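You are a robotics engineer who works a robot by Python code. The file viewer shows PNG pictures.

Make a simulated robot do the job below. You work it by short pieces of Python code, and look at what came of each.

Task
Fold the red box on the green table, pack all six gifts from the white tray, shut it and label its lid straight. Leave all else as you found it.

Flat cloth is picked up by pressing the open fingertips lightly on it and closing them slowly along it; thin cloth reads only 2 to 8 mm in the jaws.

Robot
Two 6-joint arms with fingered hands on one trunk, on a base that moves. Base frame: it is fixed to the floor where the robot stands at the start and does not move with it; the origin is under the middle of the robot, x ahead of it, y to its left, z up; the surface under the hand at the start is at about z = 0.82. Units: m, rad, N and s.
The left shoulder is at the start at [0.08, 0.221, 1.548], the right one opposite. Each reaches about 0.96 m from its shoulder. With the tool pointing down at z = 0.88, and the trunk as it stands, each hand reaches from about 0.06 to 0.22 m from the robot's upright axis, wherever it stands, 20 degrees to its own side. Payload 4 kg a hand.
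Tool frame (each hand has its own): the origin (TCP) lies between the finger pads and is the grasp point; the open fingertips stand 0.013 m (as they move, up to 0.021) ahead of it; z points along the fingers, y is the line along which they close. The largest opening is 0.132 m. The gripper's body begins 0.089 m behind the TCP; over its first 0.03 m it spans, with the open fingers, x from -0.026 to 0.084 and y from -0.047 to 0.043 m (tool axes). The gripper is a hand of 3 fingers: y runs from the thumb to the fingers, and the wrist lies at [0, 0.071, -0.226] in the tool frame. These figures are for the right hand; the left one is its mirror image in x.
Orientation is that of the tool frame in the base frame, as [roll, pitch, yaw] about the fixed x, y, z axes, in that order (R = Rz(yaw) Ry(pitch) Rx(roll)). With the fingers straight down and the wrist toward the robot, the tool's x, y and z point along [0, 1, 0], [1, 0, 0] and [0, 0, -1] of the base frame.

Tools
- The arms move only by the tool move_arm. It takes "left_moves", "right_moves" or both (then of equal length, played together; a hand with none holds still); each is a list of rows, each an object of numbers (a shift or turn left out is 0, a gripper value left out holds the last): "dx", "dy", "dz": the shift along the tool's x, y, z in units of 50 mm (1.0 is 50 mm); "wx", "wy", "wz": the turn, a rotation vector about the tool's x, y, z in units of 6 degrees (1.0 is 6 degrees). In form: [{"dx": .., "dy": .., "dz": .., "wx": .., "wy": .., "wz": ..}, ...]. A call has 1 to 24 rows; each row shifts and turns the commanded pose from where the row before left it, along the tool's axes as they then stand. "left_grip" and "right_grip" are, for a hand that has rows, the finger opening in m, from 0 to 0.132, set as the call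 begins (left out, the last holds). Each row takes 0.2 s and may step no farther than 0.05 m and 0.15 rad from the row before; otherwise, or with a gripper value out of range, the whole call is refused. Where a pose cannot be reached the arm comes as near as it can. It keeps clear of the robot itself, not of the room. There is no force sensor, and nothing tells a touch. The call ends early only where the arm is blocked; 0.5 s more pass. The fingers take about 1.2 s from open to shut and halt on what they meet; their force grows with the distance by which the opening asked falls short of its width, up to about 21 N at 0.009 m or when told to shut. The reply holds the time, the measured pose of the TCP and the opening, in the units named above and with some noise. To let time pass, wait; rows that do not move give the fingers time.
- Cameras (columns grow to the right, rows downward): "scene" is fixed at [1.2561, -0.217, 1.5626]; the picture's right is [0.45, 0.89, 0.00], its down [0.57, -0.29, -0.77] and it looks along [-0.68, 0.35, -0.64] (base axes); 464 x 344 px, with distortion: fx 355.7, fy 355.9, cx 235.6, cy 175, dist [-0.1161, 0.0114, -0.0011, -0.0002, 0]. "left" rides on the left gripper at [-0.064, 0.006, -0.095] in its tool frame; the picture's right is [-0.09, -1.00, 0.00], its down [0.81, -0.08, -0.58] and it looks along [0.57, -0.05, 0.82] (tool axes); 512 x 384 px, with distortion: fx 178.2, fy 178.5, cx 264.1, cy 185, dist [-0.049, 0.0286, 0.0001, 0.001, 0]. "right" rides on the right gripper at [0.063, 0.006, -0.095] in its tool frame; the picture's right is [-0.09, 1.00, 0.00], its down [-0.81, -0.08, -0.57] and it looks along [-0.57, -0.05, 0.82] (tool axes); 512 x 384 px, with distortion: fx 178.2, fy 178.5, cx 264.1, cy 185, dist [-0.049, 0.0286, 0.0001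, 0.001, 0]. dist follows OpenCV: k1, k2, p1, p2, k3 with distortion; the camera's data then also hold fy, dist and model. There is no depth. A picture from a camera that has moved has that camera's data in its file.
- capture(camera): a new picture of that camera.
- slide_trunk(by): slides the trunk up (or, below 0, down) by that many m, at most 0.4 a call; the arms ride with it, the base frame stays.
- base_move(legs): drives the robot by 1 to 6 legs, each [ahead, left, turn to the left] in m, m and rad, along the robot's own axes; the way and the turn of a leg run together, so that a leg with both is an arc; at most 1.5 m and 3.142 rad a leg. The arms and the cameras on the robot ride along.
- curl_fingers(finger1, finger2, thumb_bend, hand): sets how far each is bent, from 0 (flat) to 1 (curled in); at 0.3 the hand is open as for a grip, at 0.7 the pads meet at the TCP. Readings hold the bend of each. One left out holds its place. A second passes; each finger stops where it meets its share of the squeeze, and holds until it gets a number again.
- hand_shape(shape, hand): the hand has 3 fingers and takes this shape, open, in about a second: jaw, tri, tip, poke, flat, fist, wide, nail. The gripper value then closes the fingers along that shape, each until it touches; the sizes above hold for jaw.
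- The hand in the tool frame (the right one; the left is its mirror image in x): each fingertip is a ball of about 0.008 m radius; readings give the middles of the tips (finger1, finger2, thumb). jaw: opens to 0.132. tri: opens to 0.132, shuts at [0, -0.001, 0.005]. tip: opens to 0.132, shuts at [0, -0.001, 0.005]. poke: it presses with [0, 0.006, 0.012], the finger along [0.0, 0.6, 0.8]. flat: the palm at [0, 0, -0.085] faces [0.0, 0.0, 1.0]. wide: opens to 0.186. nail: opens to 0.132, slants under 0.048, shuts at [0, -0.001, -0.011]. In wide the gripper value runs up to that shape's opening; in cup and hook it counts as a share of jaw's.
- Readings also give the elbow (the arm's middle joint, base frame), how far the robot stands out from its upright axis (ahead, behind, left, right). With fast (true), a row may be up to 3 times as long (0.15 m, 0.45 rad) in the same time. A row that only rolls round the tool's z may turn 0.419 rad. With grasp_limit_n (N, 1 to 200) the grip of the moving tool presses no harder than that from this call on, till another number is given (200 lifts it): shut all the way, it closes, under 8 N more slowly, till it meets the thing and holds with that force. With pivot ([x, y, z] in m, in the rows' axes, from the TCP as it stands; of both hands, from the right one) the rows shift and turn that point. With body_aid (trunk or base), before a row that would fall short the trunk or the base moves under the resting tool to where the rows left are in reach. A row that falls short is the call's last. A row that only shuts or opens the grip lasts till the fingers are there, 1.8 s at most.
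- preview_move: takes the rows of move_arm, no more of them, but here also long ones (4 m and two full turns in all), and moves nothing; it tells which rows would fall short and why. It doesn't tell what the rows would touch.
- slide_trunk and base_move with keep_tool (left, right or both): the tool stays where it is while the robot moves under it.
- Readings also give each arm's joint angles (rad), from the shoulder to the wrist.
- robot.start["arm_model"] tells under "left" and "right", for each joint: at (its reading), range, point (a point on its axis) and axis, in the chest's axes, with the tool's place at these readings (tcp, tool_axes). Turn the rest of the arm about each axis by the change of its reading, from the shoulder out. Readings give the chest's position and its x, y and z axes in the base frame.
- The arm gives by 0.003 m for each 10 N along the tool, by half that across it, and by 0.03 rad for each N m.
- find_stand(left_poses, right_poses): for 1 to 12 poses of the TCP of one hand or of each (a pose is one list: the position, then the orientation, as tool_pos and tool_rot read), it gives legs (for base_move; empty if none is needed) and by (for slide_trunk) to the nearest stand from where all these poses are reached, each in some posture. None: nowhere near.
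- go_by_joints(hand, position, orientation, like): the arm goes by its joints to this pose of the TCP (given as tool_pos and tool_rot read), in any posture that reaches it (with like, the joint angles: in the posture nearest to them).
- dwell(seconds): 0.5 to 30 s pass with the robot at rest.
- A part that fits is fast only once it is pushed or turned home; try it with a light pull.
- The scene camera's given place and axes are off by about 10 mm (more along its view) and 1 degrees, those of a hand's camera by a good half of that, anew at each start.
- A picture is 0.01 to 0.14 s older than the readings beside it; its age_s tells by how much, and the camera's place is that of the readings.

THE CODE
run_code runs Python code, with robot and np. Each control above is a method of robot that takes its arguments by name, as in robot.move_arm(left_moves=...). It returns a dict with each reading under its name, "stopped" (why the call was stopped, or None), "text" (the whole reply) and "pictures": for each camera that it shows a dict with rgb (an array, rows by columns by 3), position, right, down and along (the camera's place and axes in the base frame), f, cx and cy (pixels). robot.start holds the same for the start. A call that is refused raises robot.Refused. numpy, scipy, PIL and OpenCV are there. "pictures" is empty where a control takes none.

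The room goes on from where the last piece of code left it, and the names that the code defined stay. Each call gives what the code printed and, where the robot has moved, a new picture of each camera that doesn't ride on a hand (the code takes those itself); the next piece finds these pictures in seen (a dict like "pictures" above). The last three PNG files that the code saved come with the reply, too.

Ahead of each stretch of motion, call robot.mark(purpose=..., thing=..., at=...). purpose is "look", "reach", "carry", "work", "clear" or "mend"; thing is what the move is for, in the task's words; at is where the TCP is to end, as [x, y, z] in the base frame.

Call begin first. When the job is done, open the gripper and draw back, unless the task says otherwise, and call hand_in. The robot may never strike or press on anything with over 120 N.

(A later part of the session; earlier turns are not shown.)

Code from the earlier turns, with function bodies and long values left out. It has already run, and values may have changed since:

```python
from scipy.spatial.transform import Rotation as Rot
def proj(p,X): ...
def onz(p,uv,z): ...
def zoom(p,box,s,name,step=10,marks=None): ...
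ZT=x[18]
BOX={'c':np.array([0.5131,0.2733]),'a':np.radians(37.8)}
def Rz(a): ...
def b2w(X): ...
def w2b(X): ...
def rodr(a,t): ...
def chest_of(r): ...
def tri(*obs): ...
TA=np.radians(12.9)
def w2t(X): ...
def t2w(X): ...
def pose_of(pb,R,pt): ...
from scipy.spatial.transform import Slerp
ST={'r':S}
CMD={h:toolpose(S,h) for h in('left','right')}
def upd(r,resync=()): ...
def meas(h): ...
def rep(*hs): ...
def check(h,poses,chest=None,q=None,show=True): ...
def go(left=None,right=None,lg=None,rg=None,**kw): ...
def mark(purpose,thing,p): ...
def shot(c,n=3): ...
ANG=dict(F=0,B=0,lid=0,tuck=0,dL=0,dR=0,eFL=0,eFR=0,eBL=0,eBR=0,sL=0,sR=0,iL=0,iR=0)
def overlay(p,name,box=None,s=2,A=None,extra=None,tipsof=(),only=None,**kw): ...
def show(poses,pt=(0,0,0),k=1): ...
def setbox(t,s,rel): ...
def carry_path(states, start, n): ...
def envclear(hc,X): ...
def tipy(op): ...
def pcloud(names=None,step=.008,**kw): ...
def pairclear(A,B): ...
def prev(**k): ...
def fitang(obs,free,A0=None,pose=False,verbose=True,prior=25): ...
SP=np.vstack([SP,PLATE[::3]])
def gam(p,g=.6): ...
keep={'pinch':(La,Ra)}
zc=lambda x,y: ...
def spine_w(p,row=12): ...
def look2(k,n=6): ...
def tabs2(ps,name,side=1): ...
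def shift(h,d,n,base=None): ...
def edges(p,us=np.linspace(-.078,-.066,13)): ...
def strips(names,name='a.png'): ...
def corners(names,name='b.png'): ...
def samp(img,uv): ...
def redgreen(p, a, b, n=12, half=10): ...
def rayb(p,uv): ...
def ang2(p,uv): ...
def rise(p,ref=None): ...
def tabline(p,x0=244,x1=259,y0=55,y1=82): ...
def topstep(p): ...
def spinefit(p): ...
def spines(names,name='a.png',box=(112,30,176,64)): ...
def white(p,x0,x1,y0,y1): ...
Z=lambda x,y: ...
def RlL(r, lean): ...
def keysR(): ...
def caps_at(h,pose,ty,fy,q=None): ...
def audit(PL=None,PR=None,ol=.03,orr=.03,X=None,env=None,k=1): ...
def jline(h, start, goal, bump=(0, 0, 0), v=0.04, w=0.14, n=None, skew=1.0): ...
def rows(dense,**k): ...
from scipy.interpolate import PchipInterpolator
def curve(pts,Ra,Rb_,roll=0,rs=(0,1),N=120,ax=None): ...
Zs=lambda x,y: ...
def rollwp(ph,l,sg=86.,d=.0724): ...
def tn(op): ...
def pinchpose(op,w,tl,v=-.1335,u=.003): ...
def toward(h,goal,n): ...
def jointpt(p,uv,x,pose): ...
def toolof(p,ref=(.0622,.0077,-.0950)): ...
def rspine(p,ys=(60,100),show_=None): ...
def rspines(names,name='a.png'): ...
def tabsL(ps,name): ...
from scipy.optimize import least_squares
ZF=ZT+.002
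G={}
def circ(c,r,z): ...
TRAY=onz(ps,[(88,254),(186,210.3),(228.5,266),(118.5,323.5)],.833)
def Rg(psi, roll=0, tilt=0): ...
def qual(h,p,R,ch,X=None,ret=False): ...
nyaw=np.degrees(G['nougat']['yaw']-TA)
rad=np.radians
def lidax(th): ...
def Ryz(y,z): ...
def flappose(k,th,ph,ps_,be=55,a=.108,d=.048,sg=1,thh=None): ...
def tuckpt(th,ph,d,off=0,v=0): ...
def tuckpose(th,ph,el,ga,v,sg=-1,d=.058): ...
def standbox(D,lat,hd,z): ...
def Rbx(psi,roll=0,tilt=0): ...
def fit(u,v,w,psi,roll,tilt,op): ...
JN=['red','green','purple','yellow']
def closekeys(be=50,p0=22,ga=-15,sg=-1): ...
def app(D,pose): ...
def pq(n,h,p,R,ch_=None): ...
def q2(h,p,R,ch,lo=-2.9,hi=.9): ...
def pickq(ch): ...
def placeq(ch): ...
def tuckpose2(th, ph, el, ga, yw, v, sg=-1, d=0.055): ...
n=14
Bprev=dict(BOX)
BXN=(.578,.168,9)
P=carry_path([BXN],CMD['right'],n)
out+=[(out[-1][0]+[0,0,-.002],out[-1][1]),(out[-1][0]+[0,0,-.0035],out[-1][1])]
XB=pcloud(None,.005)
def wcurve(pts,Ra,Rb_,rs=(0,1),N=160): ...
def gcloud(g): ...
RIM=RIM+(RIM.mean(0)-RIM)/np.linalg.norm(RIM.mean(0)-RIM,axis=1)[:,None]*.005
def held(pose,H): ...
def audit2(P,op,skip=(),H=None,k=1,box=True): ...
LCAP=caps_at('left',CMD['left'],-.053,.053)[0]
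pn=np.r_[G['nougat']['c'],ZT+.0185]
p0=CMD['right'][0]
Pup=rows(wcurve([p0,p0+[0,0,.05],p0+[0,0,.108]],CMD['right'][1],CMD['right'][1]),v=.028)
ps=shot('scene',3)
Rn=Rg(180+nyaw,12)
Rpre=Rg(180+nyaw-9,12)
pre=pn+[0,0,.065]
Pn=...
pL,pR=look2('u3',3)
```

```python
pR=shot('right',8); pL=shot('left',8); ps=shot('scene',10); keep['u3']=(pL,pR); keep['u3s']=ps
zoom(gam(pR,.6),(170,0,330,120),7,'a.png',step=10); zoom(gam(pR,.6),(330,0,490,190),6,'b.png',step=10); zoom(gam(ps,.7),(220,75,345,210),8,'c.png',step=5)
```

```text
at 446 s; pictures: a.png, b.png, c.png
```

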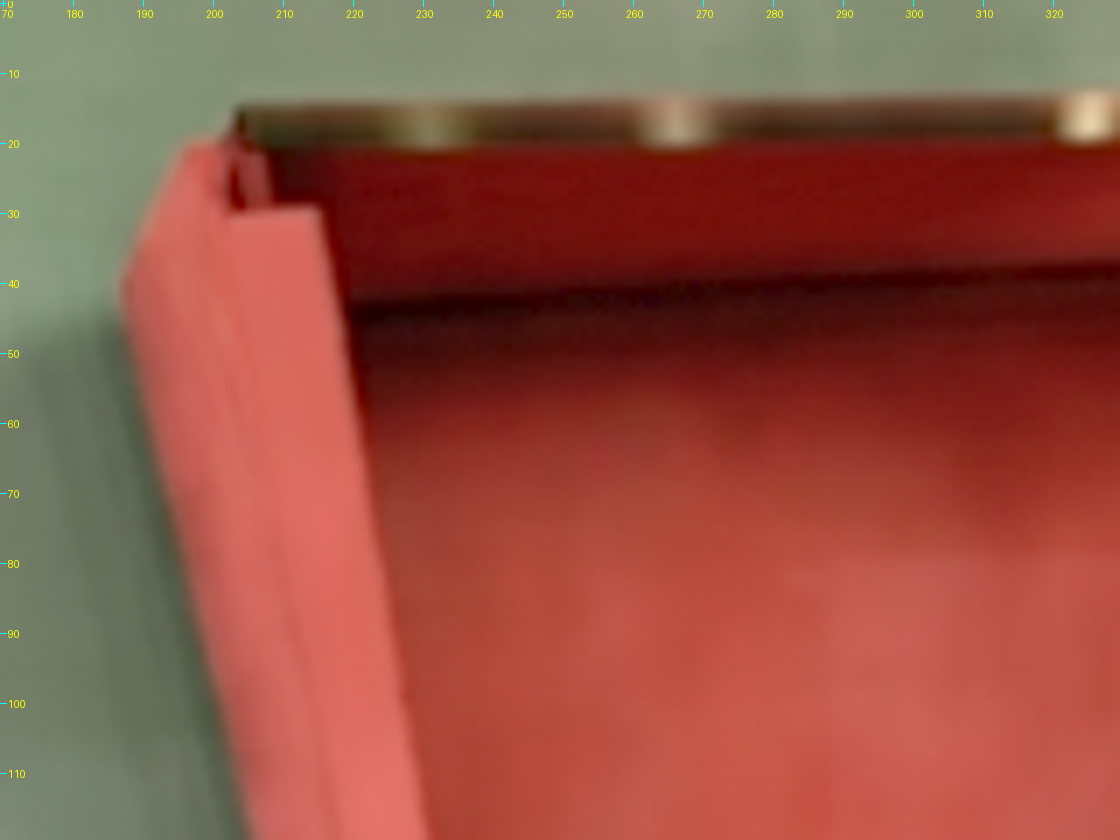

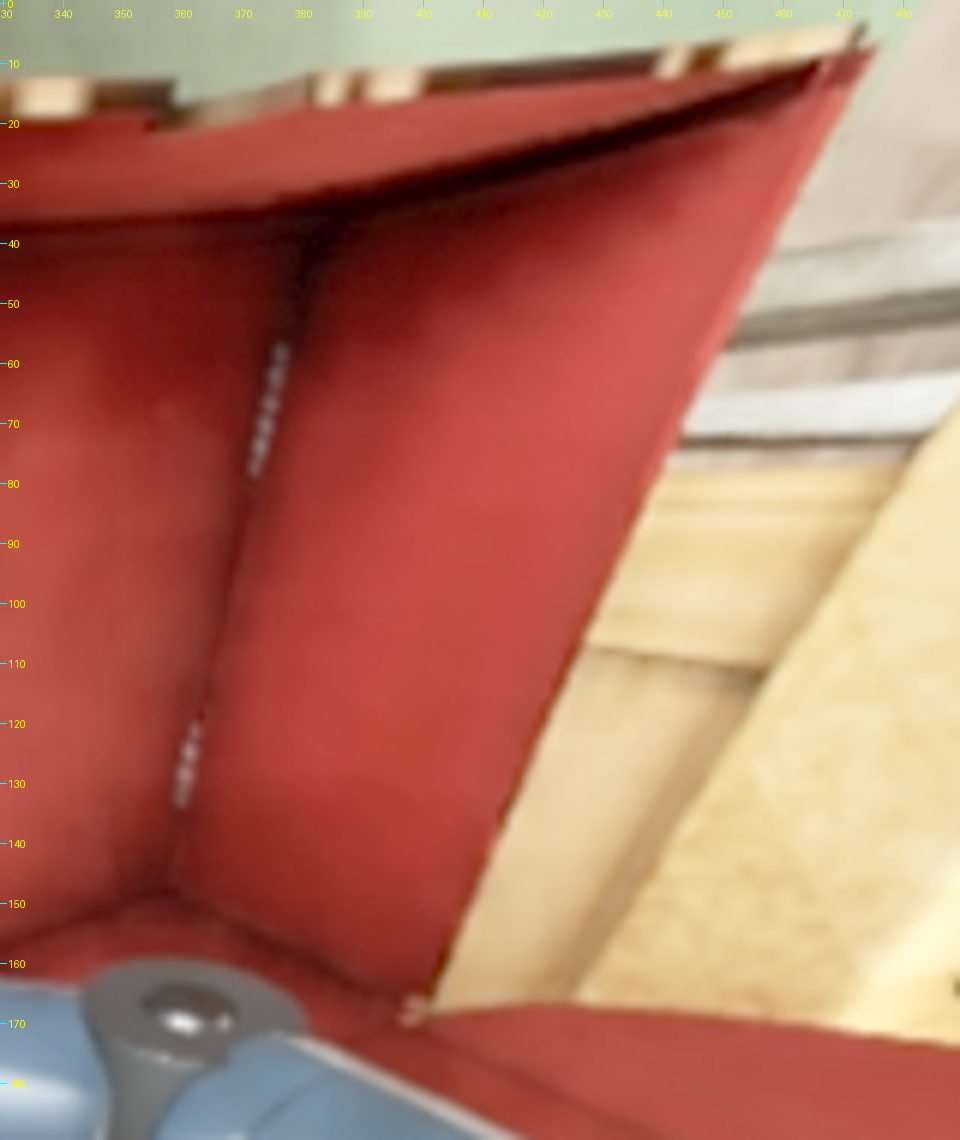

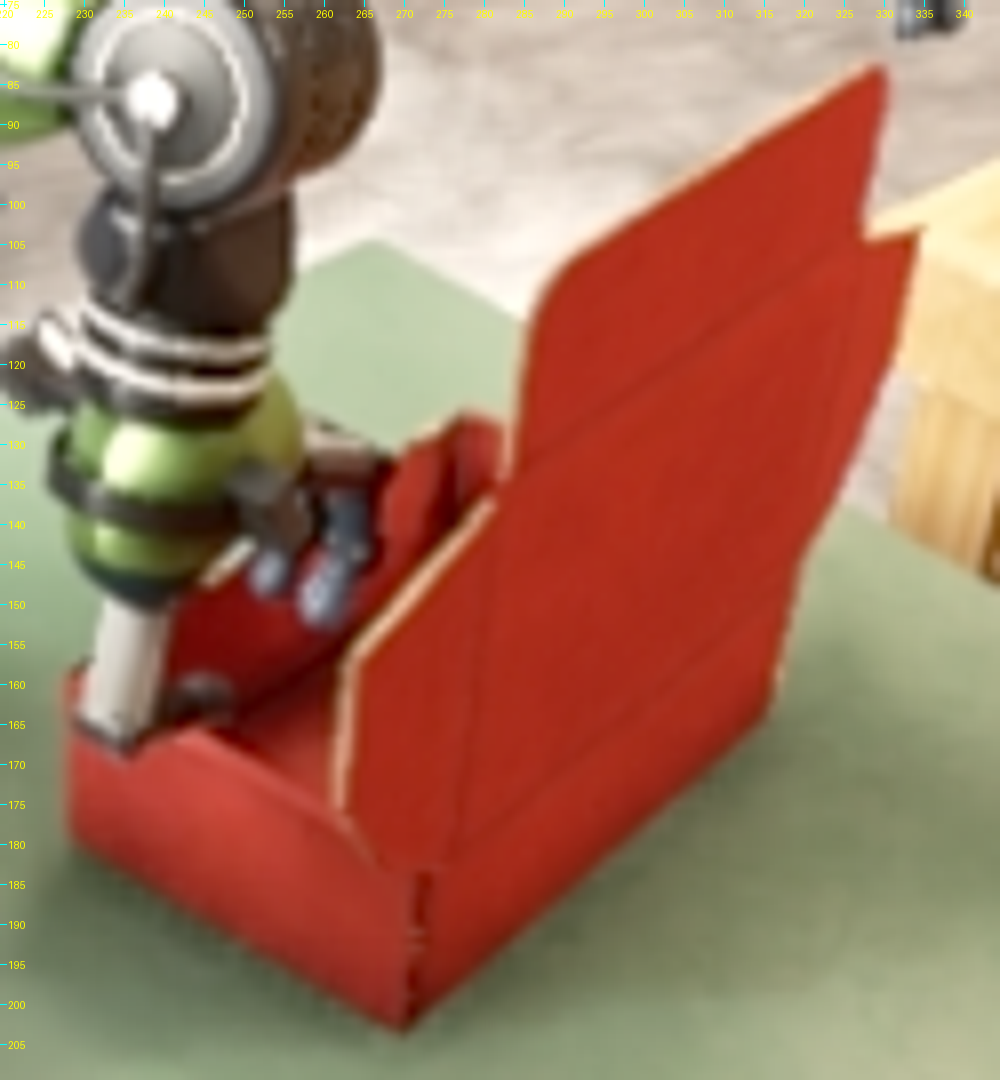

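```python
obs=[(pR,'F',1,(203,17.5)),(pR,'F',2,(472,5.5)),(pR,None,(-.084,-.126,.0015),(186.7,41)),(pR,None,(-.084,-.126,.0815),(196,20)),
(pR,None,(-.058,.1167,.0037),(376.7,56.5)),(pR,None,(-.03,.1167,.0037),(371.7,79)),(pR,None,(.03,.1167,.0037),(362,120)),(pR,None,(.058,.1167,.0037),(359.3,134)),(pR,None,(.0795,.1167,.003),(357,148.5)),
(ps,None,(-.084,-.126,.0015),(228,179.3)),(ps,None,(.084,-.126,.0015),(269,203.7)),(ps,None,(.0825,.123,.0015),(315.5,164)),(ps,'lid',1,(283,134.5)),(ps,'lid',2,(327.3,104)),(ps,'dL',5,(334.7,103)),(ps,'dR',5,(263.5,156.5)),(ps,'B',1,(272.5,183.5))]
A=fitang(obs,['F','B','lid','dL','dR'],pose=True); ANG.update(A); XB=pcloud(None,.005)
overlay(gam(pR,.7),'a.png',s=2); overlay(ps,'b.png',box=(180,70,360,230),s=6); overlay(gam(pL,.7),'c.png',box=(150,110,370,320),s=4)
```

```text
{'F': (87.3, 0.4), 'B': (88.4, 1.5), 'lid': (-1.7, 2.1), 'dL': (6.3, 1.8), 'dR': (2.1, 1.6)} pose [ 3.2  3.1 -0.4] 
 res [0.7 0.9 0.5 0.8 1.1 0.6 0.6 2.5 1.2 0.9 1.9 1.4 1.6 2.3 1.3 0.9 0.3] cam [ 0.6 -0.7  2.  -0.6  0.7 -0.9]
box t,s,rel [0.5807 0.1715] 8.64
at 446 s; pictures: a.png, b.png, c.png
```

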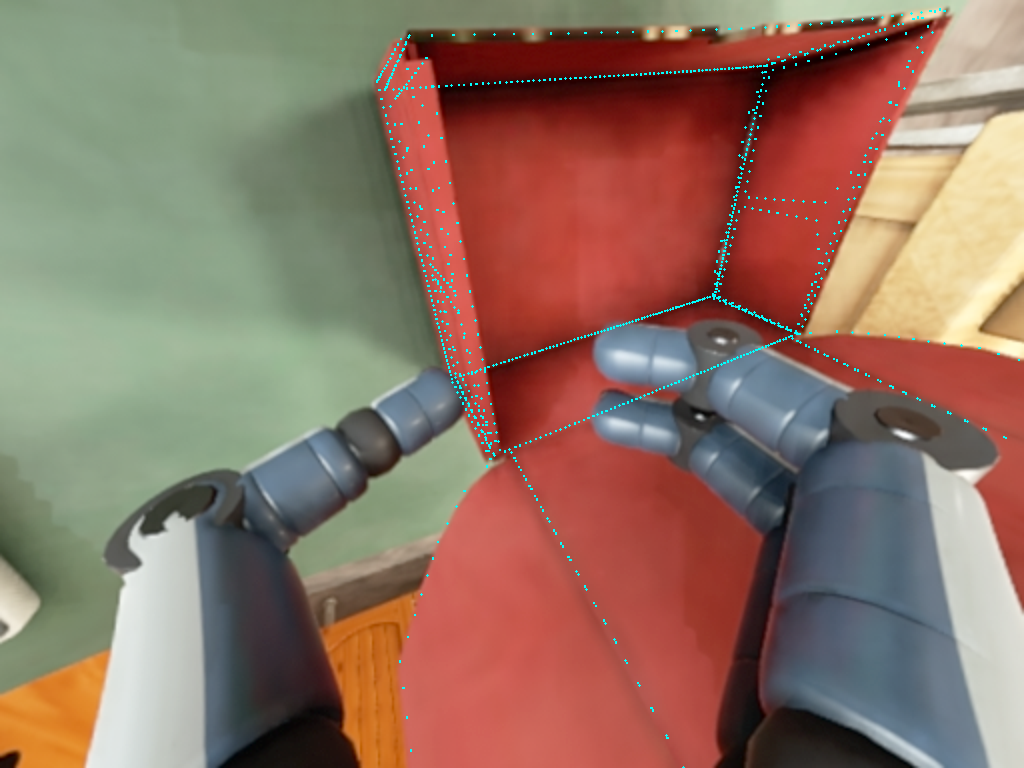

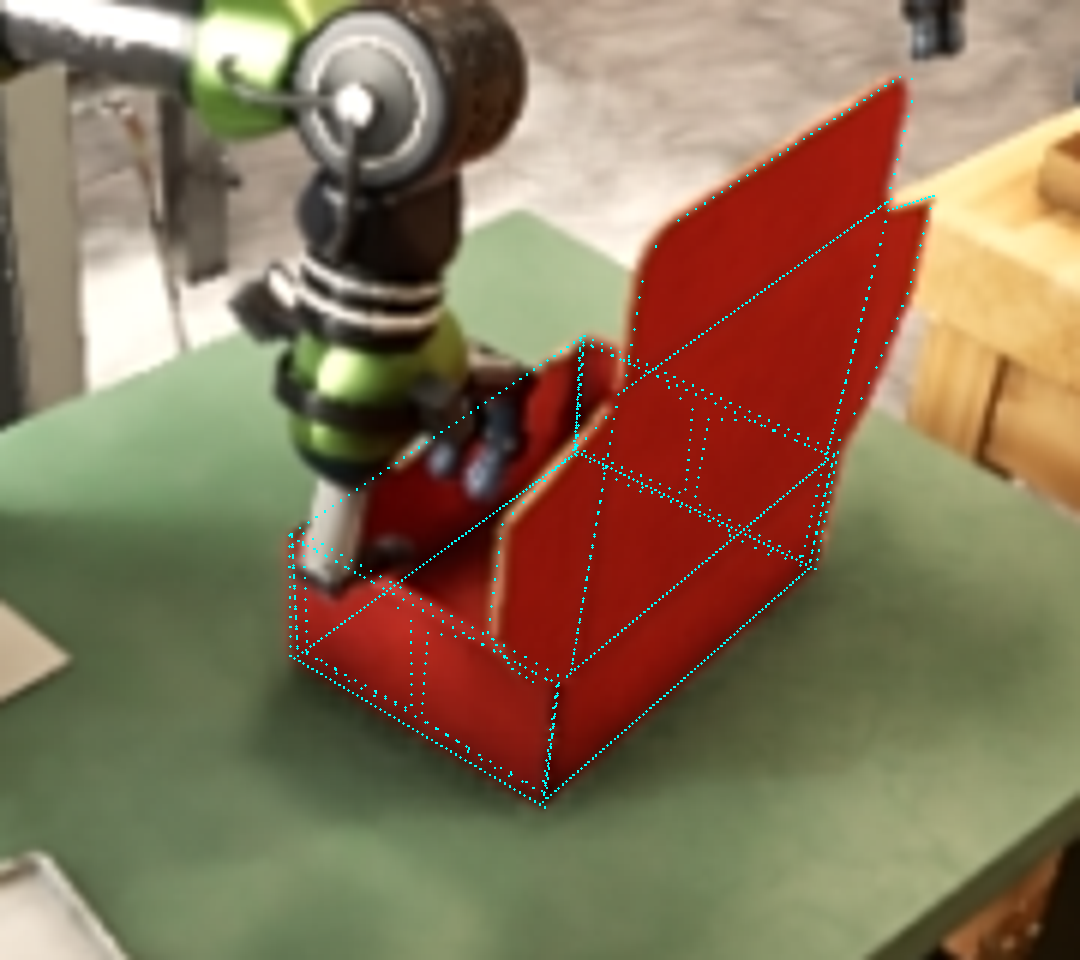

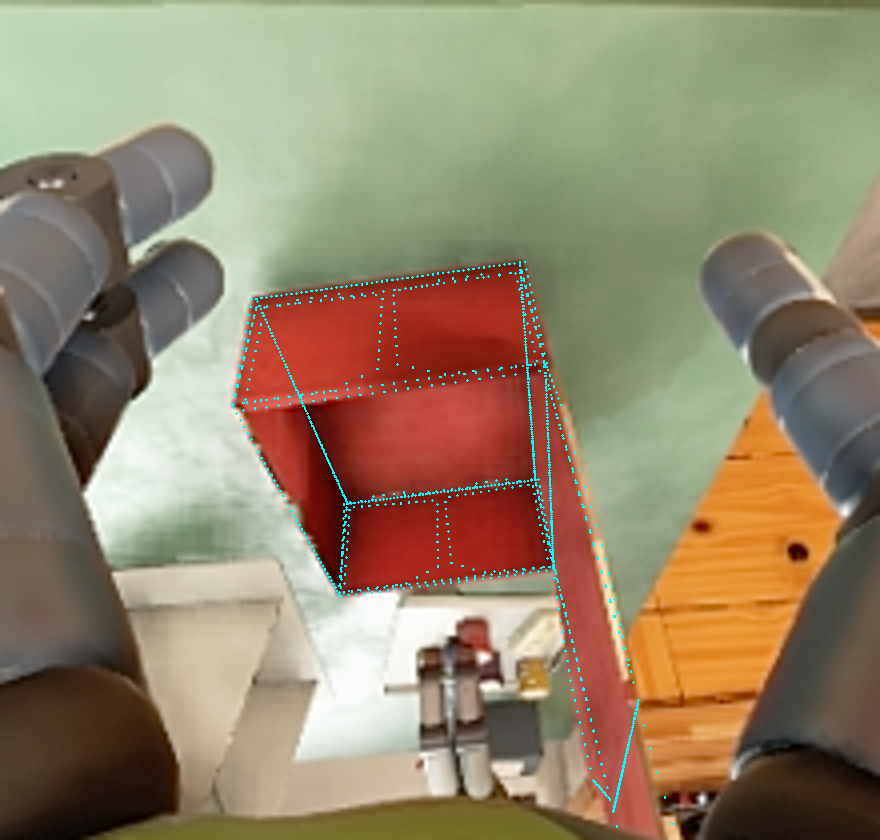

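```python
mark('reach','nougat bar on the white tray',pn)
upd(robot.hand_shape(shape='jaw',hand='right'))
go(right=Pn,rg=.048); rep('right')
pR=shot('right',6); keep['g0']=pR
def gmarks(names=None):
    ex=[]
    for n,g in G.items():
        if names and n not in names: continue
        if 'r' in g: ex+=list(circ(g['c'],g['r'],g['top'])[::8])
        else: ex+=list(np.array([[*g['c'],g['top']]])+np.array([[-1,-1,0],[-1,1,0],[1,1,0],[1,-1,0]])*[g['dx']/2,g['dy']/2,0]@Rz(g['yaw']).T)
    return np.array(ex)
zoom(pR,(0,0,512,384),3,'a.png',step=20,marks=proj(pR,np.vstack([gmarks(),TRAY])))
```

```text
right tcp(box) [  72.4 -424.5   85.9] err [-0.9  1.6  2.4] [ 0.1  0.4 -0.1] open 0.0476 bend [0.55, 0.55, 0.56] q [ 0.24  0.19  1.22 -0.48 -0.82 -2.7 ]
    tips(box) [[38.0, -417.7, 83.4], [51.1, -398.5, 78.7], [100.0, -443.1, 81.2]] local [[12.2, 32.5, 5.4], [-11.5, 31.9, 5.1], [-0.3, -33.3, 4.5]]
t 450.4 chest [0.1097, 0.1307, 1.5823] base [0.1061, 0.1302, 0.331]
at 450 s; pictures: scene, a.png
```

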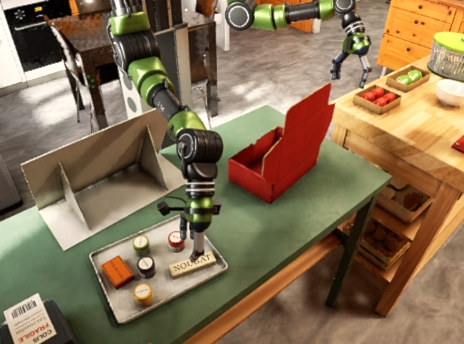

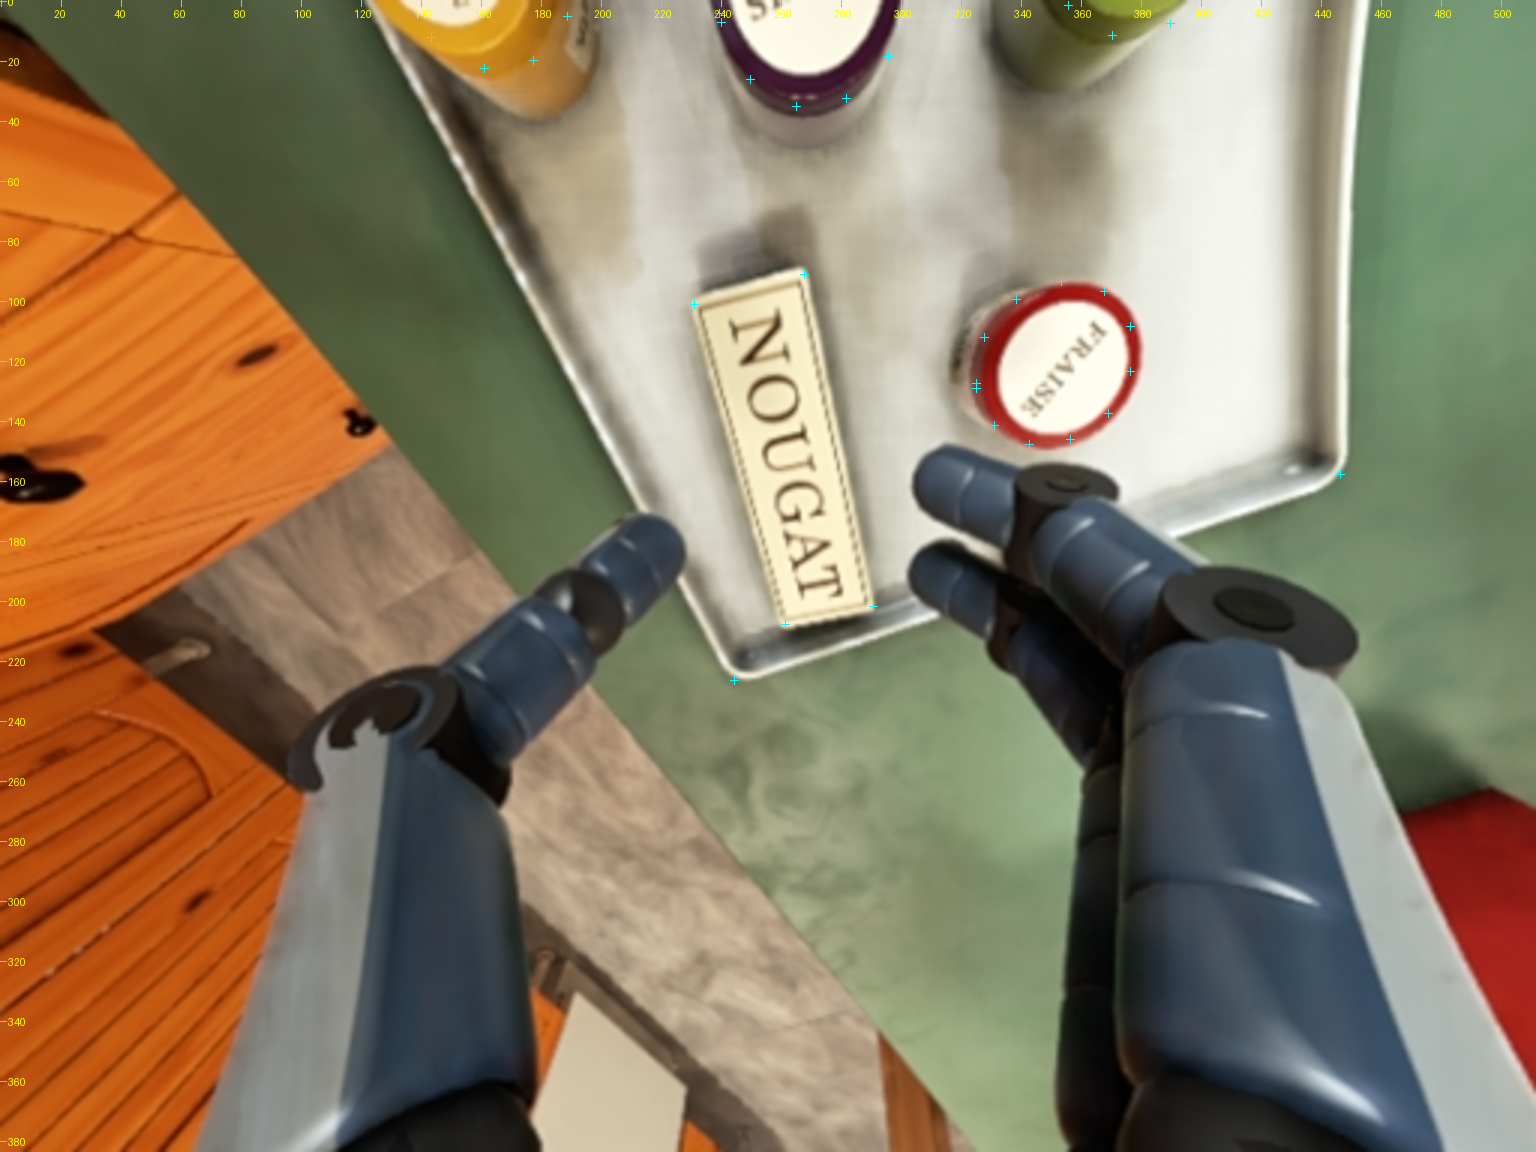

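```python
ps0=keep['sc_tray']
C=[]
for a,b in[((168.2,264.3),(266.3,88)),((210.3,250.2),(290.5,201)),((215.5,259.7),(260.7,208.5)),((172.8,274.6),(229.5,98.5))]:
    X_,e=tri((ps0,a),(pR,b)); C.append(X_); print(np.round(X_,4),e,'w',round(X_[2]-ZT,4))
C=np.array(C); zt=C[:,2].mean(); C2=onz(pR,[(266.3,88),(290.5,201),(260.7,208.5),(229.5,98.5)],zt); print(np.round(C2.mean(0),4),np.linalg.norm(C2-np.roll(C2,1,0),axis=1).round(4),np.degrees(np.arctan2(*(-(C2[1]+C2[2]-C2[0]-C2[3])[0],(C2[1]+C2[2]-C2[0]-C2[3])[1]))))
print(tri((ps0,(175.7,237.3)),(pR,(353.3,121.5))))
print(np.round(onz(pR,[(353.3,121.5)],.857),4),G['red'])
```

```text
[ 0.7343 -0.1283  0.8412] 0.0007 w 0.0219
[ 0.7382 -0.0177  0.8377] 0.0001 w 0.0184
[ 0.7716 -0.0184  0.8395] 0.0003 w 0.0202
[ 0.767  -0.1288  0.8414] 0.0013 w 0.0221
[ 0.7527 -0.0741  0.8399] [0.0328 0.1104 0.0333 0.1119] -2.2079334293359723
(array([ 0.6703, -0.0839,  0.8499]), np.float64(0.0))
[[ 0.6733 -0.0851  0.857 ]] {'c': array([ 0.6744, -0.0848]), 'top': np.float64(0.8548605653182975), 'r': np.float64(0.021230861584001455)}
at 450 s; pictures: none, as the robot has not moved
```

```python
G['nougat'].update(c=np.array([.7525,-.0735]),top=.8395,dy=.111,dx=.033,yaw=rad(-2.2)); nyaw=np.degrees(G['nougat']['yaw']-TA)
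Rn=Rg(180+nyaw,12); pn=np.r_[G['nougat']['c'],ZT+.0145]-Rn@[0,-.0005,.0045]
Pd=rows(wcurve([CMD['right'][0],pn+[0,0,.03],pn],CMD['right'][1],Rn,rs=(0,.55)),v=.018); check('right',Pd); audit2(Pd,.044,skip=('nougat',),box=False)
go(right=Pd,rg=.044); rep('right')
go(right=[CMD['right']],rg=0.,grasp_limit_n=12); rep('right')
pR=shot('right',3); zoom(pR,(100,0,420,300),3,'a.png',step=20,marks=proj(pR,gmarks()))
```

```text
right 6 rows: ik err 0.0000 margin 0.16 max step 0.08 stand clear 0.049 (row 3) min|q6| 0.52 end q [ 0.25  0.26  0.91 -0.48 -0.52 -2.76]
{'rim': (0.009, 'th2', 5), 'red': (0.005, 'f0b', 5)}
right tcp(box) [  72.1 -426.4   20.9] err [-1.  -0.4  2. ] [ 0.3  0.2 -0.1] open 0.0446 bend [0.56, 0.57, 0.56] q [ 0.26  0.25  0.93 -0.46 -0.54 -2.79]
    tips(box) [[39.5, -426.3, 16.7], [49.1, -403.9, 13.5], [100.7, -440.2, 17.6]] local [[11.9, 29.8, 7.0], [-12.6, 30.0, 5.1], [0.4, -31.8, 3.3]]
t 452.0 chest [0.1092, 0.13, 1.5827] base [0.1061, 0.1302, 0.331]
right tcp(box) [  72.6 -425.6   20.4] err [-0.4  0.3  1.5] [ 0.3  0.3 -0. ] open 0.0341 bend [0.6, 0.58, 0.61] q [ 0.26  0.25  0.93 -0.45 -0.54 -2.79]
    tips(box) [[44.4, -428.0, 17.8], [51.4, -404.6, 13.0], [94.4, -436.4, 16.3]] local [[12.7, 24.8, 5.5], [-12.0, 27.8, 5.2], [0.3, -24.3, 4.1]]
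t 453.5 chest [0.1092, 0.1301, 1.5826] base [0.1061, 0.1302, 0.331]
at 453 s; pictures: scene, a.png
```

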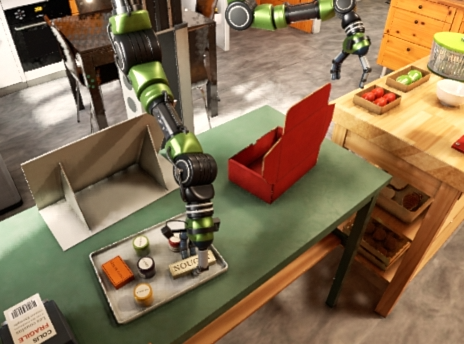

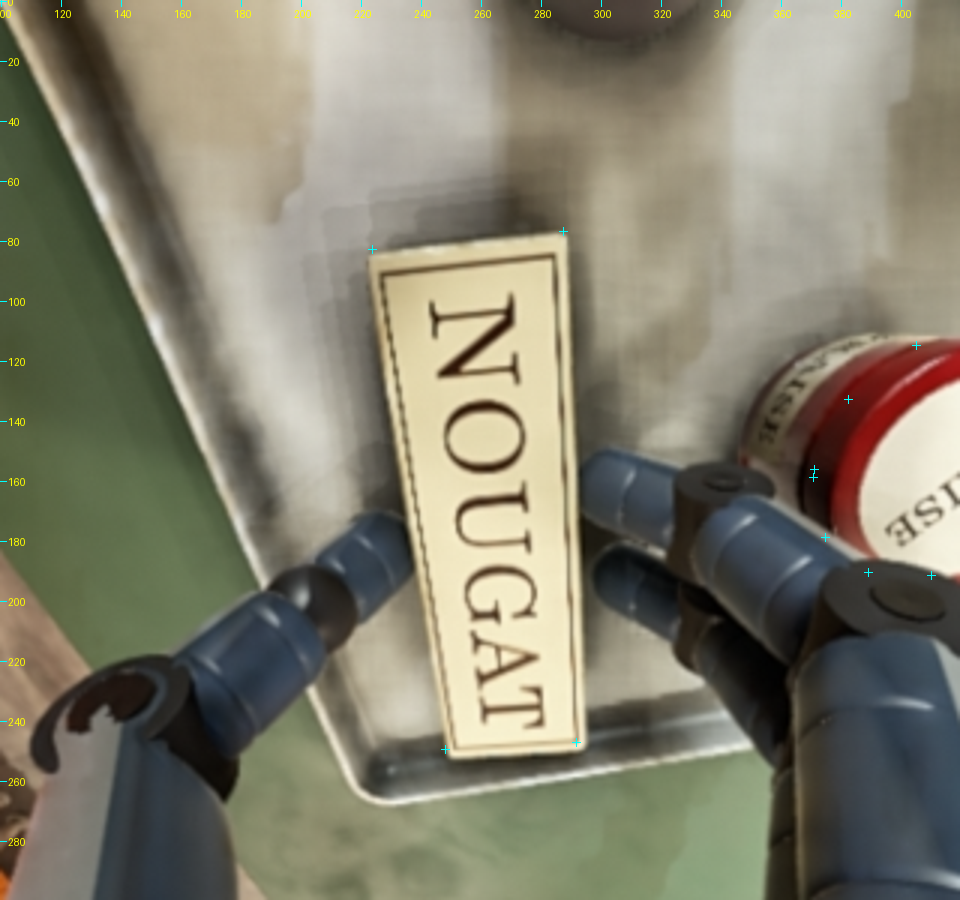

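```python
def carry_rows(goal,Rg_,top=.122,slow=(.0015,.004),v=.045,w=.135,via=None):
    p0,R0=CMD['right']; a=[(p0+[0,0,z],R0) for z in slow]; s0=a[-1][0] if a else p0
    ts=w2t(p0); gb=w2b(goal)
    pts=[s0,np.r_[p0[:2],ZT+.06],t2w([ts[0]+(.62-ts[0])*.3,ts[1]+.06,ZT+top-.018])]+(via or [b2w((gb[0]*.3-.005,-.2,top+.004))])+[goal]
    return a+rows(wcurve(pts,R0,Rg_,rs=(.1,.9)),v=v,w=w)
def inhand(n): return (gcloud(G[n])-CMD['right'][0])@CMD['right'][1]
Hn=inhand('nougat'); Hn=np.vstack([Hn,Hn-np.array([0,0,.01])@CMD['right'][1]])
Rp=Rbx(180,12); cen=(np.r_[G['nougat']['c'],ZT+.012]-CMD['right'][0])@CMD['right'][1]
pp=b2w((.004,.038,.0125))-Rp@cen; print(np.round(w2b(pp)*1000,1))
above=pp+[0,0,.09]
P=carry_rows(above,Rp); check('right',P); audit2(P[3:],.034,skip=('nougat',),H=Hn); show(P); prev(right=P)
Pd=rows(wcurve([above,pp],Rp,Rp),v=.02); check('right',P+Pd); audit2(Pd,.044,skip=('nougat',),H=Hn)
```

```text
[ 3.5 38.9 19.4]
right 16 rows: ik err 0.0000 margin 0.11 max step 0.18 stand clear 0.047 (row 7) min|q6| 0.53 end q [-0.83  0.2   1.27 -0.67 -1.14 -2.25]
{'box': (0.021, 'th1', 12), 'red': (0.037, 'f0b', 0), 'held-box': (0.024, '', 9)}
[[73, -426, 20], [73, -426, 23], [73, -426, 42], [71, -418, 76], [60, -383, 97], [47, -344, 108], [31, -306, 116], [15, -267, 122], [1, -226, 125], [-6, -184, 126], [-9, -142, 125], [-11, -100, 124], [-10, -57, 121], [-6, -15, 117], [0, 20, 112], [3, 39, 109]]
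every row is in reach
right 
right 23 rows: ik err 0.0000 margin 0.11 max step 0.18 stand clear 0.047 (row 7) min|q6| 0.53 end q [-0.83  0.31  0.82 -0.81 -0.89 -1.99]
{'box': (0.002, 'f1b', 6), 'held-box': (0.002, '', 6)}
at 453 s; pictures: scene
```

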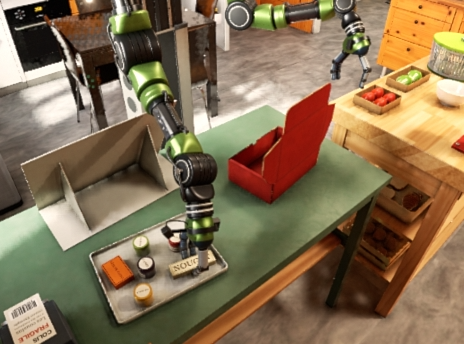

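```python
P=carry_rows(above,Rp,slow=(.0015,.004,.008))
mark('carry','nougat bar into the red box',pp)
go(right=P); rep('right')
pR=shot('right',3); keep['g1']=pR
cs_=(np.array([[*G['nougat']['c'],G['nougat']['top']]])+np.array([[-1,-1,0],[-1,1,0],[1,1,0],[1,-1,0]])*[.0165,.0555,0]@Rz(G['nougat']['yaw']).T-pn)@Rn
overlay(gam(pR,.8),'a.png',s=2,extra=held(meas('right'),cs_)); zoom(shot('scene',3),(180,70,360,230),5,'b.png',step=20)
```

```text
right tcp(box) [  4.8  39.  108.7] err [ 1.3  0.1 -0.7] [-0.1  0.4 -0.3] open 0.0323 bend [0.61, 0.6, 0.61] q [-0.82  0.19  1.28 -0.67 -1.14 -2.26]
    tips(box) [[-18.4, 26.4, 106.5], [-19.8, 50.5, 102.2], [27.2, 38.7, 105.6]] local [[11.9, 23.2, 5.0], [-12.5, 24.6, 4.2], [-0.4, -22.4, 2.9]]
t 458.3 chest [0.1079, 0.1308, 1.5814] base [0.1061, 0.1302, 0.331]
at 458 s; pictures: scene, a.png, b.png
```

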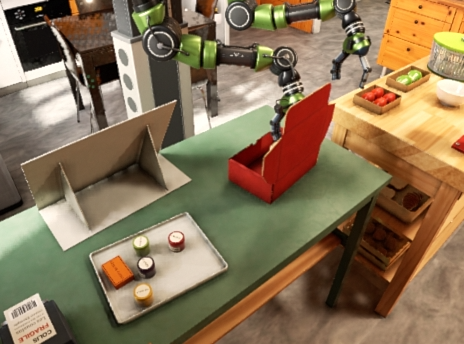

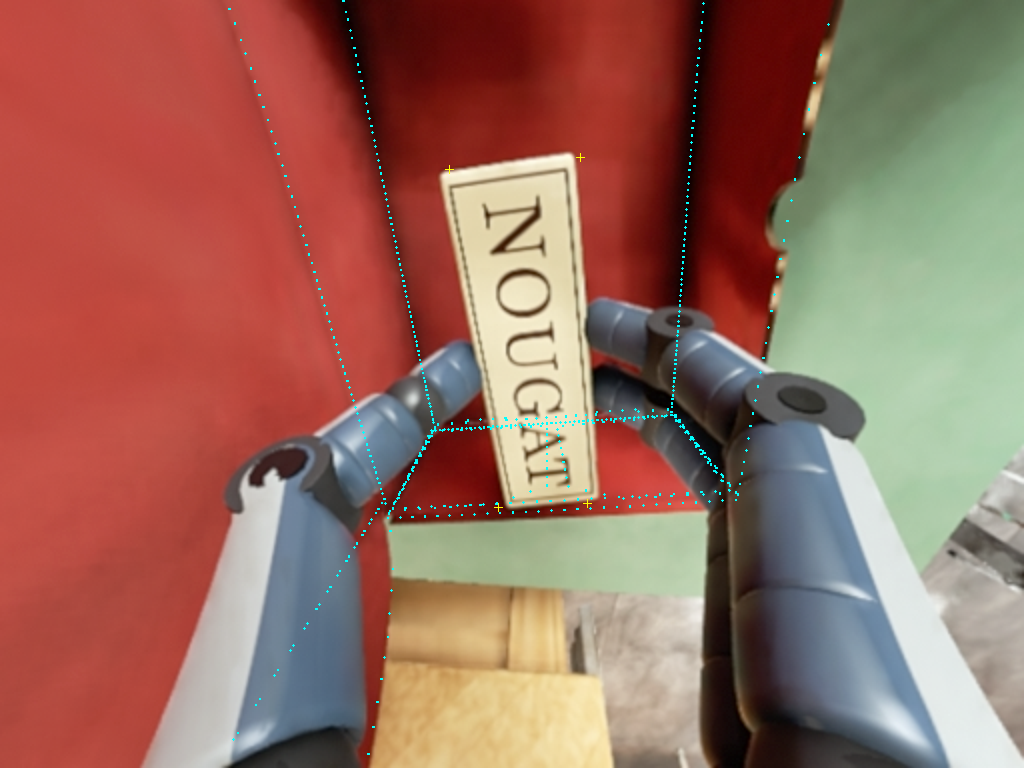

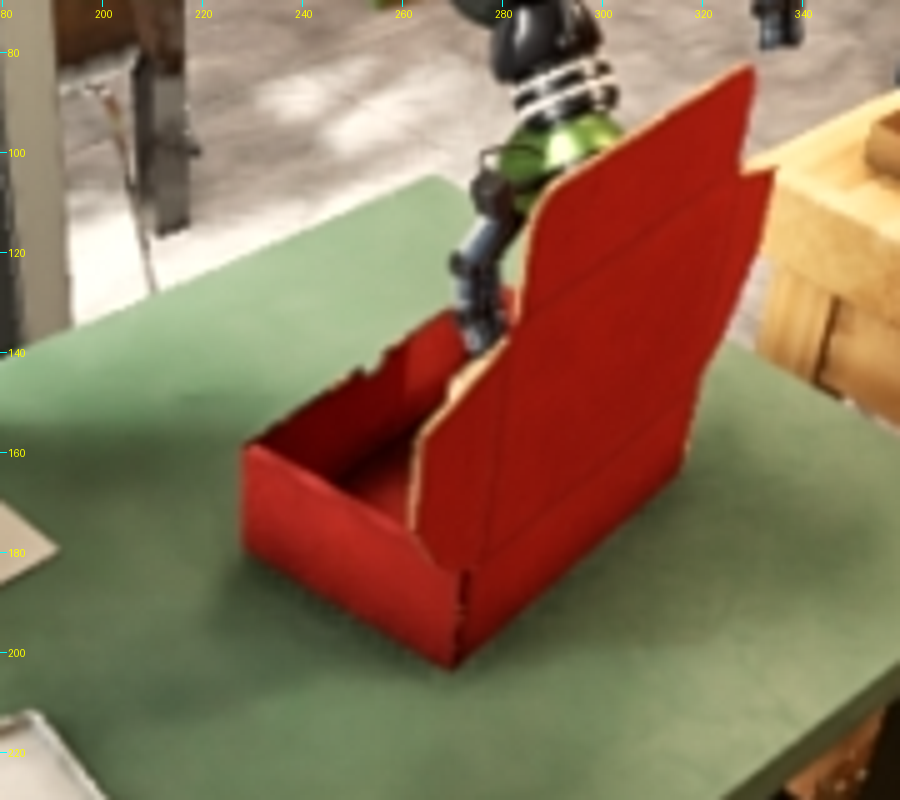

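```python
def fitrect(p,uv,c0,R0,dims):
    L=np.array([[-1,-1,0],[-1,1,0],[1,1,0],[1,-1,0]])*[dims[0]/2,dims[1]/2,0]
    f=lambda x:np.r_[(proj(p,c0+x[:3]+L@(Rot.from_rotvec(x[3:]).as_matrix()@R0).T)-uv).ravel(),x[:3]/.004,x[3:]/.06]
    s=least_squares(f,np.zeros(6),x_scale=[.001]*3+[.01]*3); print('shift',np.round(s.x[:3]@Rz(BOX['a'])*1000,1),'rot',np.round(np.degrees(s.x[3:]@Rz(BOX['a'])),1),'res',np.abs(s.fun[:8]).max().round(1)); return s.x
c0=held(meas('right'),cs_).mean(0); R0=meas('right')[1]@Rn.T@Rz(G['nougat']['yaw'])
x=fitrect(pR,np.array([(286.3,76.3),(298.8,248.3),(254.3,254.3),(220,86.3)]),c0,R0,(.033,.111))
Rp2=Rz(-x[5])@Rp; pp2=pp+[0,0,.0008]
Pd=rows(wcurve([CMD['right'][0],pp2],CMD['right'][1],Rp2,rs=(0,.5)),v=.02); Pd=Pd[:-1]+[(pp2+[0,0,.0015],Rp2),(pp2,Rp2)]; check('right',Pd); show(Pd); audit2(Pd[:-3],.044,skip=('nougat',))
go(right=Pd); rep('right'); pR=shot('right',3); overlay(gam(pR,.8),'a.png',s=2,extra=held(meas('right'),cs_))
```

```text
shift [-1.1  0.   0.6] rot [-1.2 -2.6  3. ] res 0.5
right 7 rows: ik err 0.0000 margin 0.77 max step 0.10 stand clear 0.099 (row 0) min|q6| 0.92 end q [-0.82  0.33  0.81 -0.82 -0.92 -1.95]
[[3, 39, 101], [3, 39, 84], [3, 39, 65], [3, 39, 45], [3, 39, 29], [3, 39, 22], [3, 39, 20]]
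{'box': (0.014, 'th1', 3)}
right tcp(box) [ 4.1 37.9 20.4] err [ 0.6 -1.   0.2] [-0.   0.4 -0. ] open 0.0325 bend [0.61, 0.6, 0.61] q [-0.83  0.32  0.83 -0.81 -0.93 -1.96]
    tips(box) [[-19.8, 26.5, 18.1], [-19.1, 49.9, 14.3], [26.4, 36.5, 17.3]] local [[11.9, 23.2, 5.0], [-11.8, 23.7, 3.9], [-0.4, -22.4, 2.9]]
t 460.1 chest [0.1077, 0.1311, 1.5815] base [0.1061, 0.1302, 0.331]
at 460 s; pictures: scene, a.png
```

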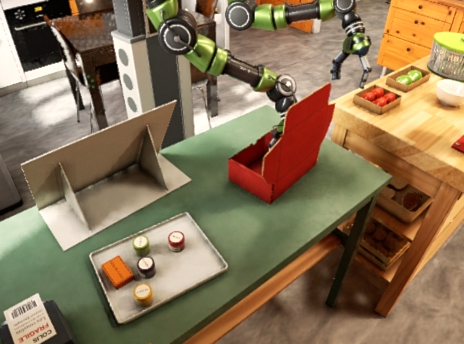

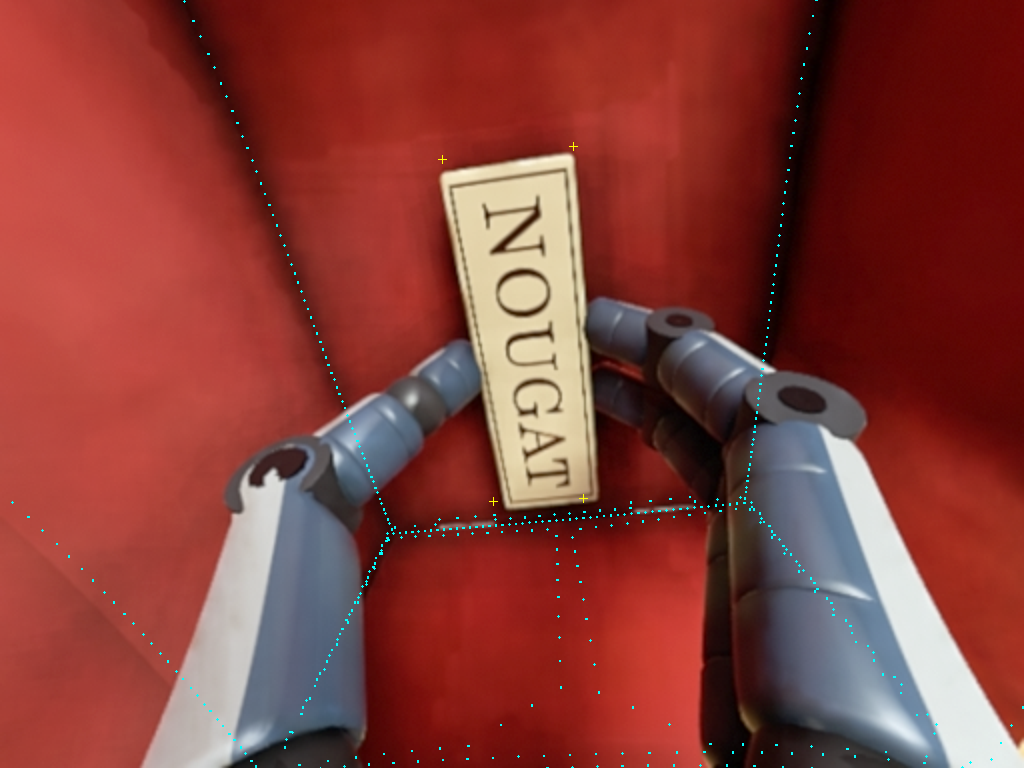

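```python
Gbox={}
def place_in(n,u,v,yaw=0):
    g=G[n]; dz=.0015; g.update(c=b2w((u,v,0))[:2],top=g['top']+dz,z0=ZF+dz)
    if 'yaw' in g: g['yaw']=BOX['a']+rad(yaw)
place_in('nougat',.003,.0385)
for n in JN: G[n].update(top=.8565,r=.0212)
def jarpose(n,psi,roll,w=.0305): R=Rg(psi,roll); return np.r_[G[n]['c'],ZT+w]-R@[0,-.0005,.0045],R
for psi in(55,65,75,85,95):
    P_=[jarpose('purple',psi,-12)]; pq(psi,'right',*P_[0],chest_of(ST['r'])); audit2(P_,.056,skip=('purple',),box=False)
for ro in(-12,-15,-18):
    P_=[pose_of((.052,.043,.032),Rbx(90,ro),(0,0,.0045))]; pq(ro,'right',*P_[0],chest_of(ST['r'])); audit2(P_+[(P_[0][0]+[0,0,z],P_[0][1]) for z in(.02,.04,.06,.09)],.052)
```

```text
55                     [ 0.42  0.29  0.91 -0.75 -1.33 -0.96] elb 0.346 stand 0.059
{'red': (0.035, 'f0b', 0), 'green': (0.039, 'th2', 0), 'orange': (0.005, 'th2', 0)}
65                     [ 0.43  0.24  0.98 -0.77 -1.23 -1.11] elb 0.330 stand 0.048
{'red': (0.029, 'f0b', 0), 'orange': (0.003, 'th2', 0)}
75                     [ 0.45  0.2   1.04 -0.78 -1.11 -1.26] elb 0.315 stand 0.038
{'stand': (0.037, 'fore', 0), 'red': (0.026, 'f0b', 0), 'green': (0.037, 'f0b', 0), 'yellow': (0.039, 'th2', 0), 'orange': (0.003, 'th2', 0)}
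85                     [ 0.47  0.17  1.08 -0.76 -0.99 -1.43] elb 0.303 stand 0.030
{'stand': (0.03, 'fore', 0), 'red': (0.025, 'f0b', 0), 'green': (0.03, 'f0b', 0), 'yellow': (0.033, 'th2', 0), 'orange': (0.003, 'th2', 0)}
95                     [ 0.5   0.14  1.12 -0.71 -0.86 -1.62] elb 0.294 stand 0.023
{'stand': (0.023, 'fore', 0), 'red': (0.027, 'f0b', 0), 'green': (0.022, 'f0b', 0), 'yellow': (0.027, 'th2', 0), 'orange': (0.003, 'th2', 0)}
-12 unreachable
{'box': (0.008, 'f0a', 0), 'nougat': (0.013, 'f0b', 0)}
-15                    [-0.78  0.62  0.35 -0.67 -1.38 -0.47] elb 0.333 stand 0.188
{'box': (0.008, 'f0a', 0), 'nougat': (0.013, 'f0b', 0)}
-18                    [-0.79  0.56  0.45 -0.7  -1.41 -0.45] elb 0.318 stand 0.170
{'box': (0.008, 'f0a', 0), 'nougat': (0.013, 'f0b', 0)}
at 460 s; pictures: none, as the robot has not moved
```

```python
for psi,ro in((100,-16),(105,-16),(110,-16),(105,-18)):
    P_=[pose_of((.052,.044,.032),Rbx(psi,ro),(0,0,.0045))]; pq((psi,ro),'right',*P_[0],chest_of(ST['r'])); audit2(P_+[(P_[0][0]+[0,0,z],P_[0][1]) for z in(.02,.04,.06,.09)],.052)
gp=jarpose('purple',60,-16); pq('pick','right',*gp,chest_of(ST['r'])); audit2([gp],.056,skip=('purple',),box=False)
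def back_rows(pre,Rpre,top=.118,v=.047,w=.14,hold=2):
    p0,R0=CMD['right']; b=w2b(p0); ts=w2t(pre)
    pts=[p0,np.r_[p0[:2],ZT+.075],b2w((b[0]*.7,b[1]-.04,top-.006)),b2w((b[0]*.2-.005,-.17,top)),t2w([ts[0]+(.6-ts[0])*.4,ts[1]+.11,ZT+top-.004]),pre]
    d=np.r_[0,np.cumsum(np.linalg.norm(np.diff(np.array(pts),axis=0),axis=1))]
    return [CMD['right']]*hold+rows(wcurve(pts,R0,Rpre,rs=(d[2]/d[-1]*.9,.95)),v=v,w=w)
pre=gp[0]+[0,0,.055]; P=back_rows(pre,gp[1]); check('right',P); audit2(P[:8],.046,skip=('nougat',)); audit2(P[8:],.056); show(P); prev(right=P)
```

```text
(100, -16)             [-0.78  0.48  0.61 -0.73 -1.37 -0.65] elb 0.302 stand 0.145
{'box': (0.008, 'f1a', 0), 'nougat': (0.008, 'f0b', 0)}
(105, -16)             [-0.78  0.43  0.68 -0.76 -1.34 -0.73] elb 0.293 stand 0.133
{'box': (0.009, 'f1a', 0), 'nougat': (0.005, 'f0b', 0)}
(110, -16)             [-0.77  0.4   0.74 -0.78 -1.3  -0.81] elb 0.285 stand 0.124
{'box': (0.009, 'th2', 0), 'nougat': (0.003, 'f0b', 0)}
(105, -18)             [-0.79  0.41  0.71 -0.77 -1.33 -0.7 ] elb 0.286 stand 0.128
{'box': (0.009, 'f1a', 0), 'nougat': (0.005, 'f0b', 0)}
pick                   [ 0.41  0.22  1.   -0.79 -1.25 -0.98] elb 0.322 stand 0.043
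{'red': (0.03, 'f0b', 0), 'orange': (0.004, 'th2', 0)}
right 23 rows: ik err 0.0000 margin 0.51 max step 0.21 stand clear 0.038 (row 14) min|q6| 0.92 end q [ 0.41  0.16  1.26 -0.76 -1.39 -1.12]
{'box': (0.003, 'f1b', 0)}
{'stand': (0.038, 'fore', 6), 'box': (0.018, 'f1b', 1), 'purple': (0.039, 'f0b', 14)}
[[3, 39, 20], [3, 39, 20], [3, 39, 41], [3, 38, 79], [3, 7, 110], [1, -33, 114], [0, -68, 116], [-2, -100, 117], [-3, -129, 118], [-4, -157, 118], [-5, -182, 118], [-5, -206, 118], [-6, -230, 118], [-6, -254, 117], [-6, -278, 117], [-6, -303, 117], [-6, -328, 116], [-6, -355, 115], [-6, -383, 115], [-5, -415, 113], [-3, -454, 105], [0, -491, 95], [2, -510, 90]]
every row is in reach
right
at 460 s; pictures: scene
```

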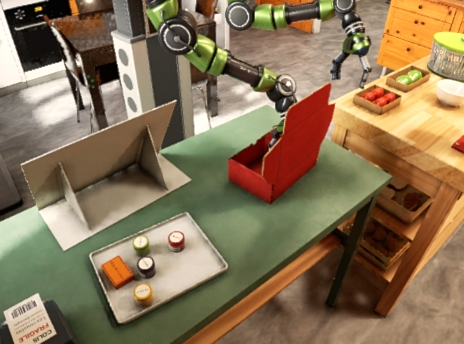

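```python
mark('reach','purple jar on the white tray',gp[0])
go(right=P,rg=.050); rep('right')
pL,pR=look2('g2',5)
zoom(pR,(60,0,460,300),3,'a.png',step=20,marks=proj(pR,gmarks())); zoom(gam(pL,.7),(200,160,310,280),7,'b.png',step=20,marks=proj(pL,gmarks(['nougat'])))
```

```text
right tcp(box) [   1.8 -510.2   88.4] err [ 0.2  0.1 -1.4] [-0.   0.3  0. ] open 0.0509 bend [0.55, 0.55, 0.54] q [ 0.42  0.14  1.27 -0.76 -1.39 -1.13]
    tips(box) [[14.2, -478.2, 79.6], [33.2, -492.5, 86.4], [-19.4, -537.6, 84.7]] local [[12.3, 32.8, 5.5], [-12.5, 33.5, 5.4], [0.6, -34.6, 3.8]]
t 466.5 chest [0.1101, 0.1297, 1.5812] base [0.1061, 0.1302, 0.331]
at 467 s; pictures: scene, a.png, b.png
```

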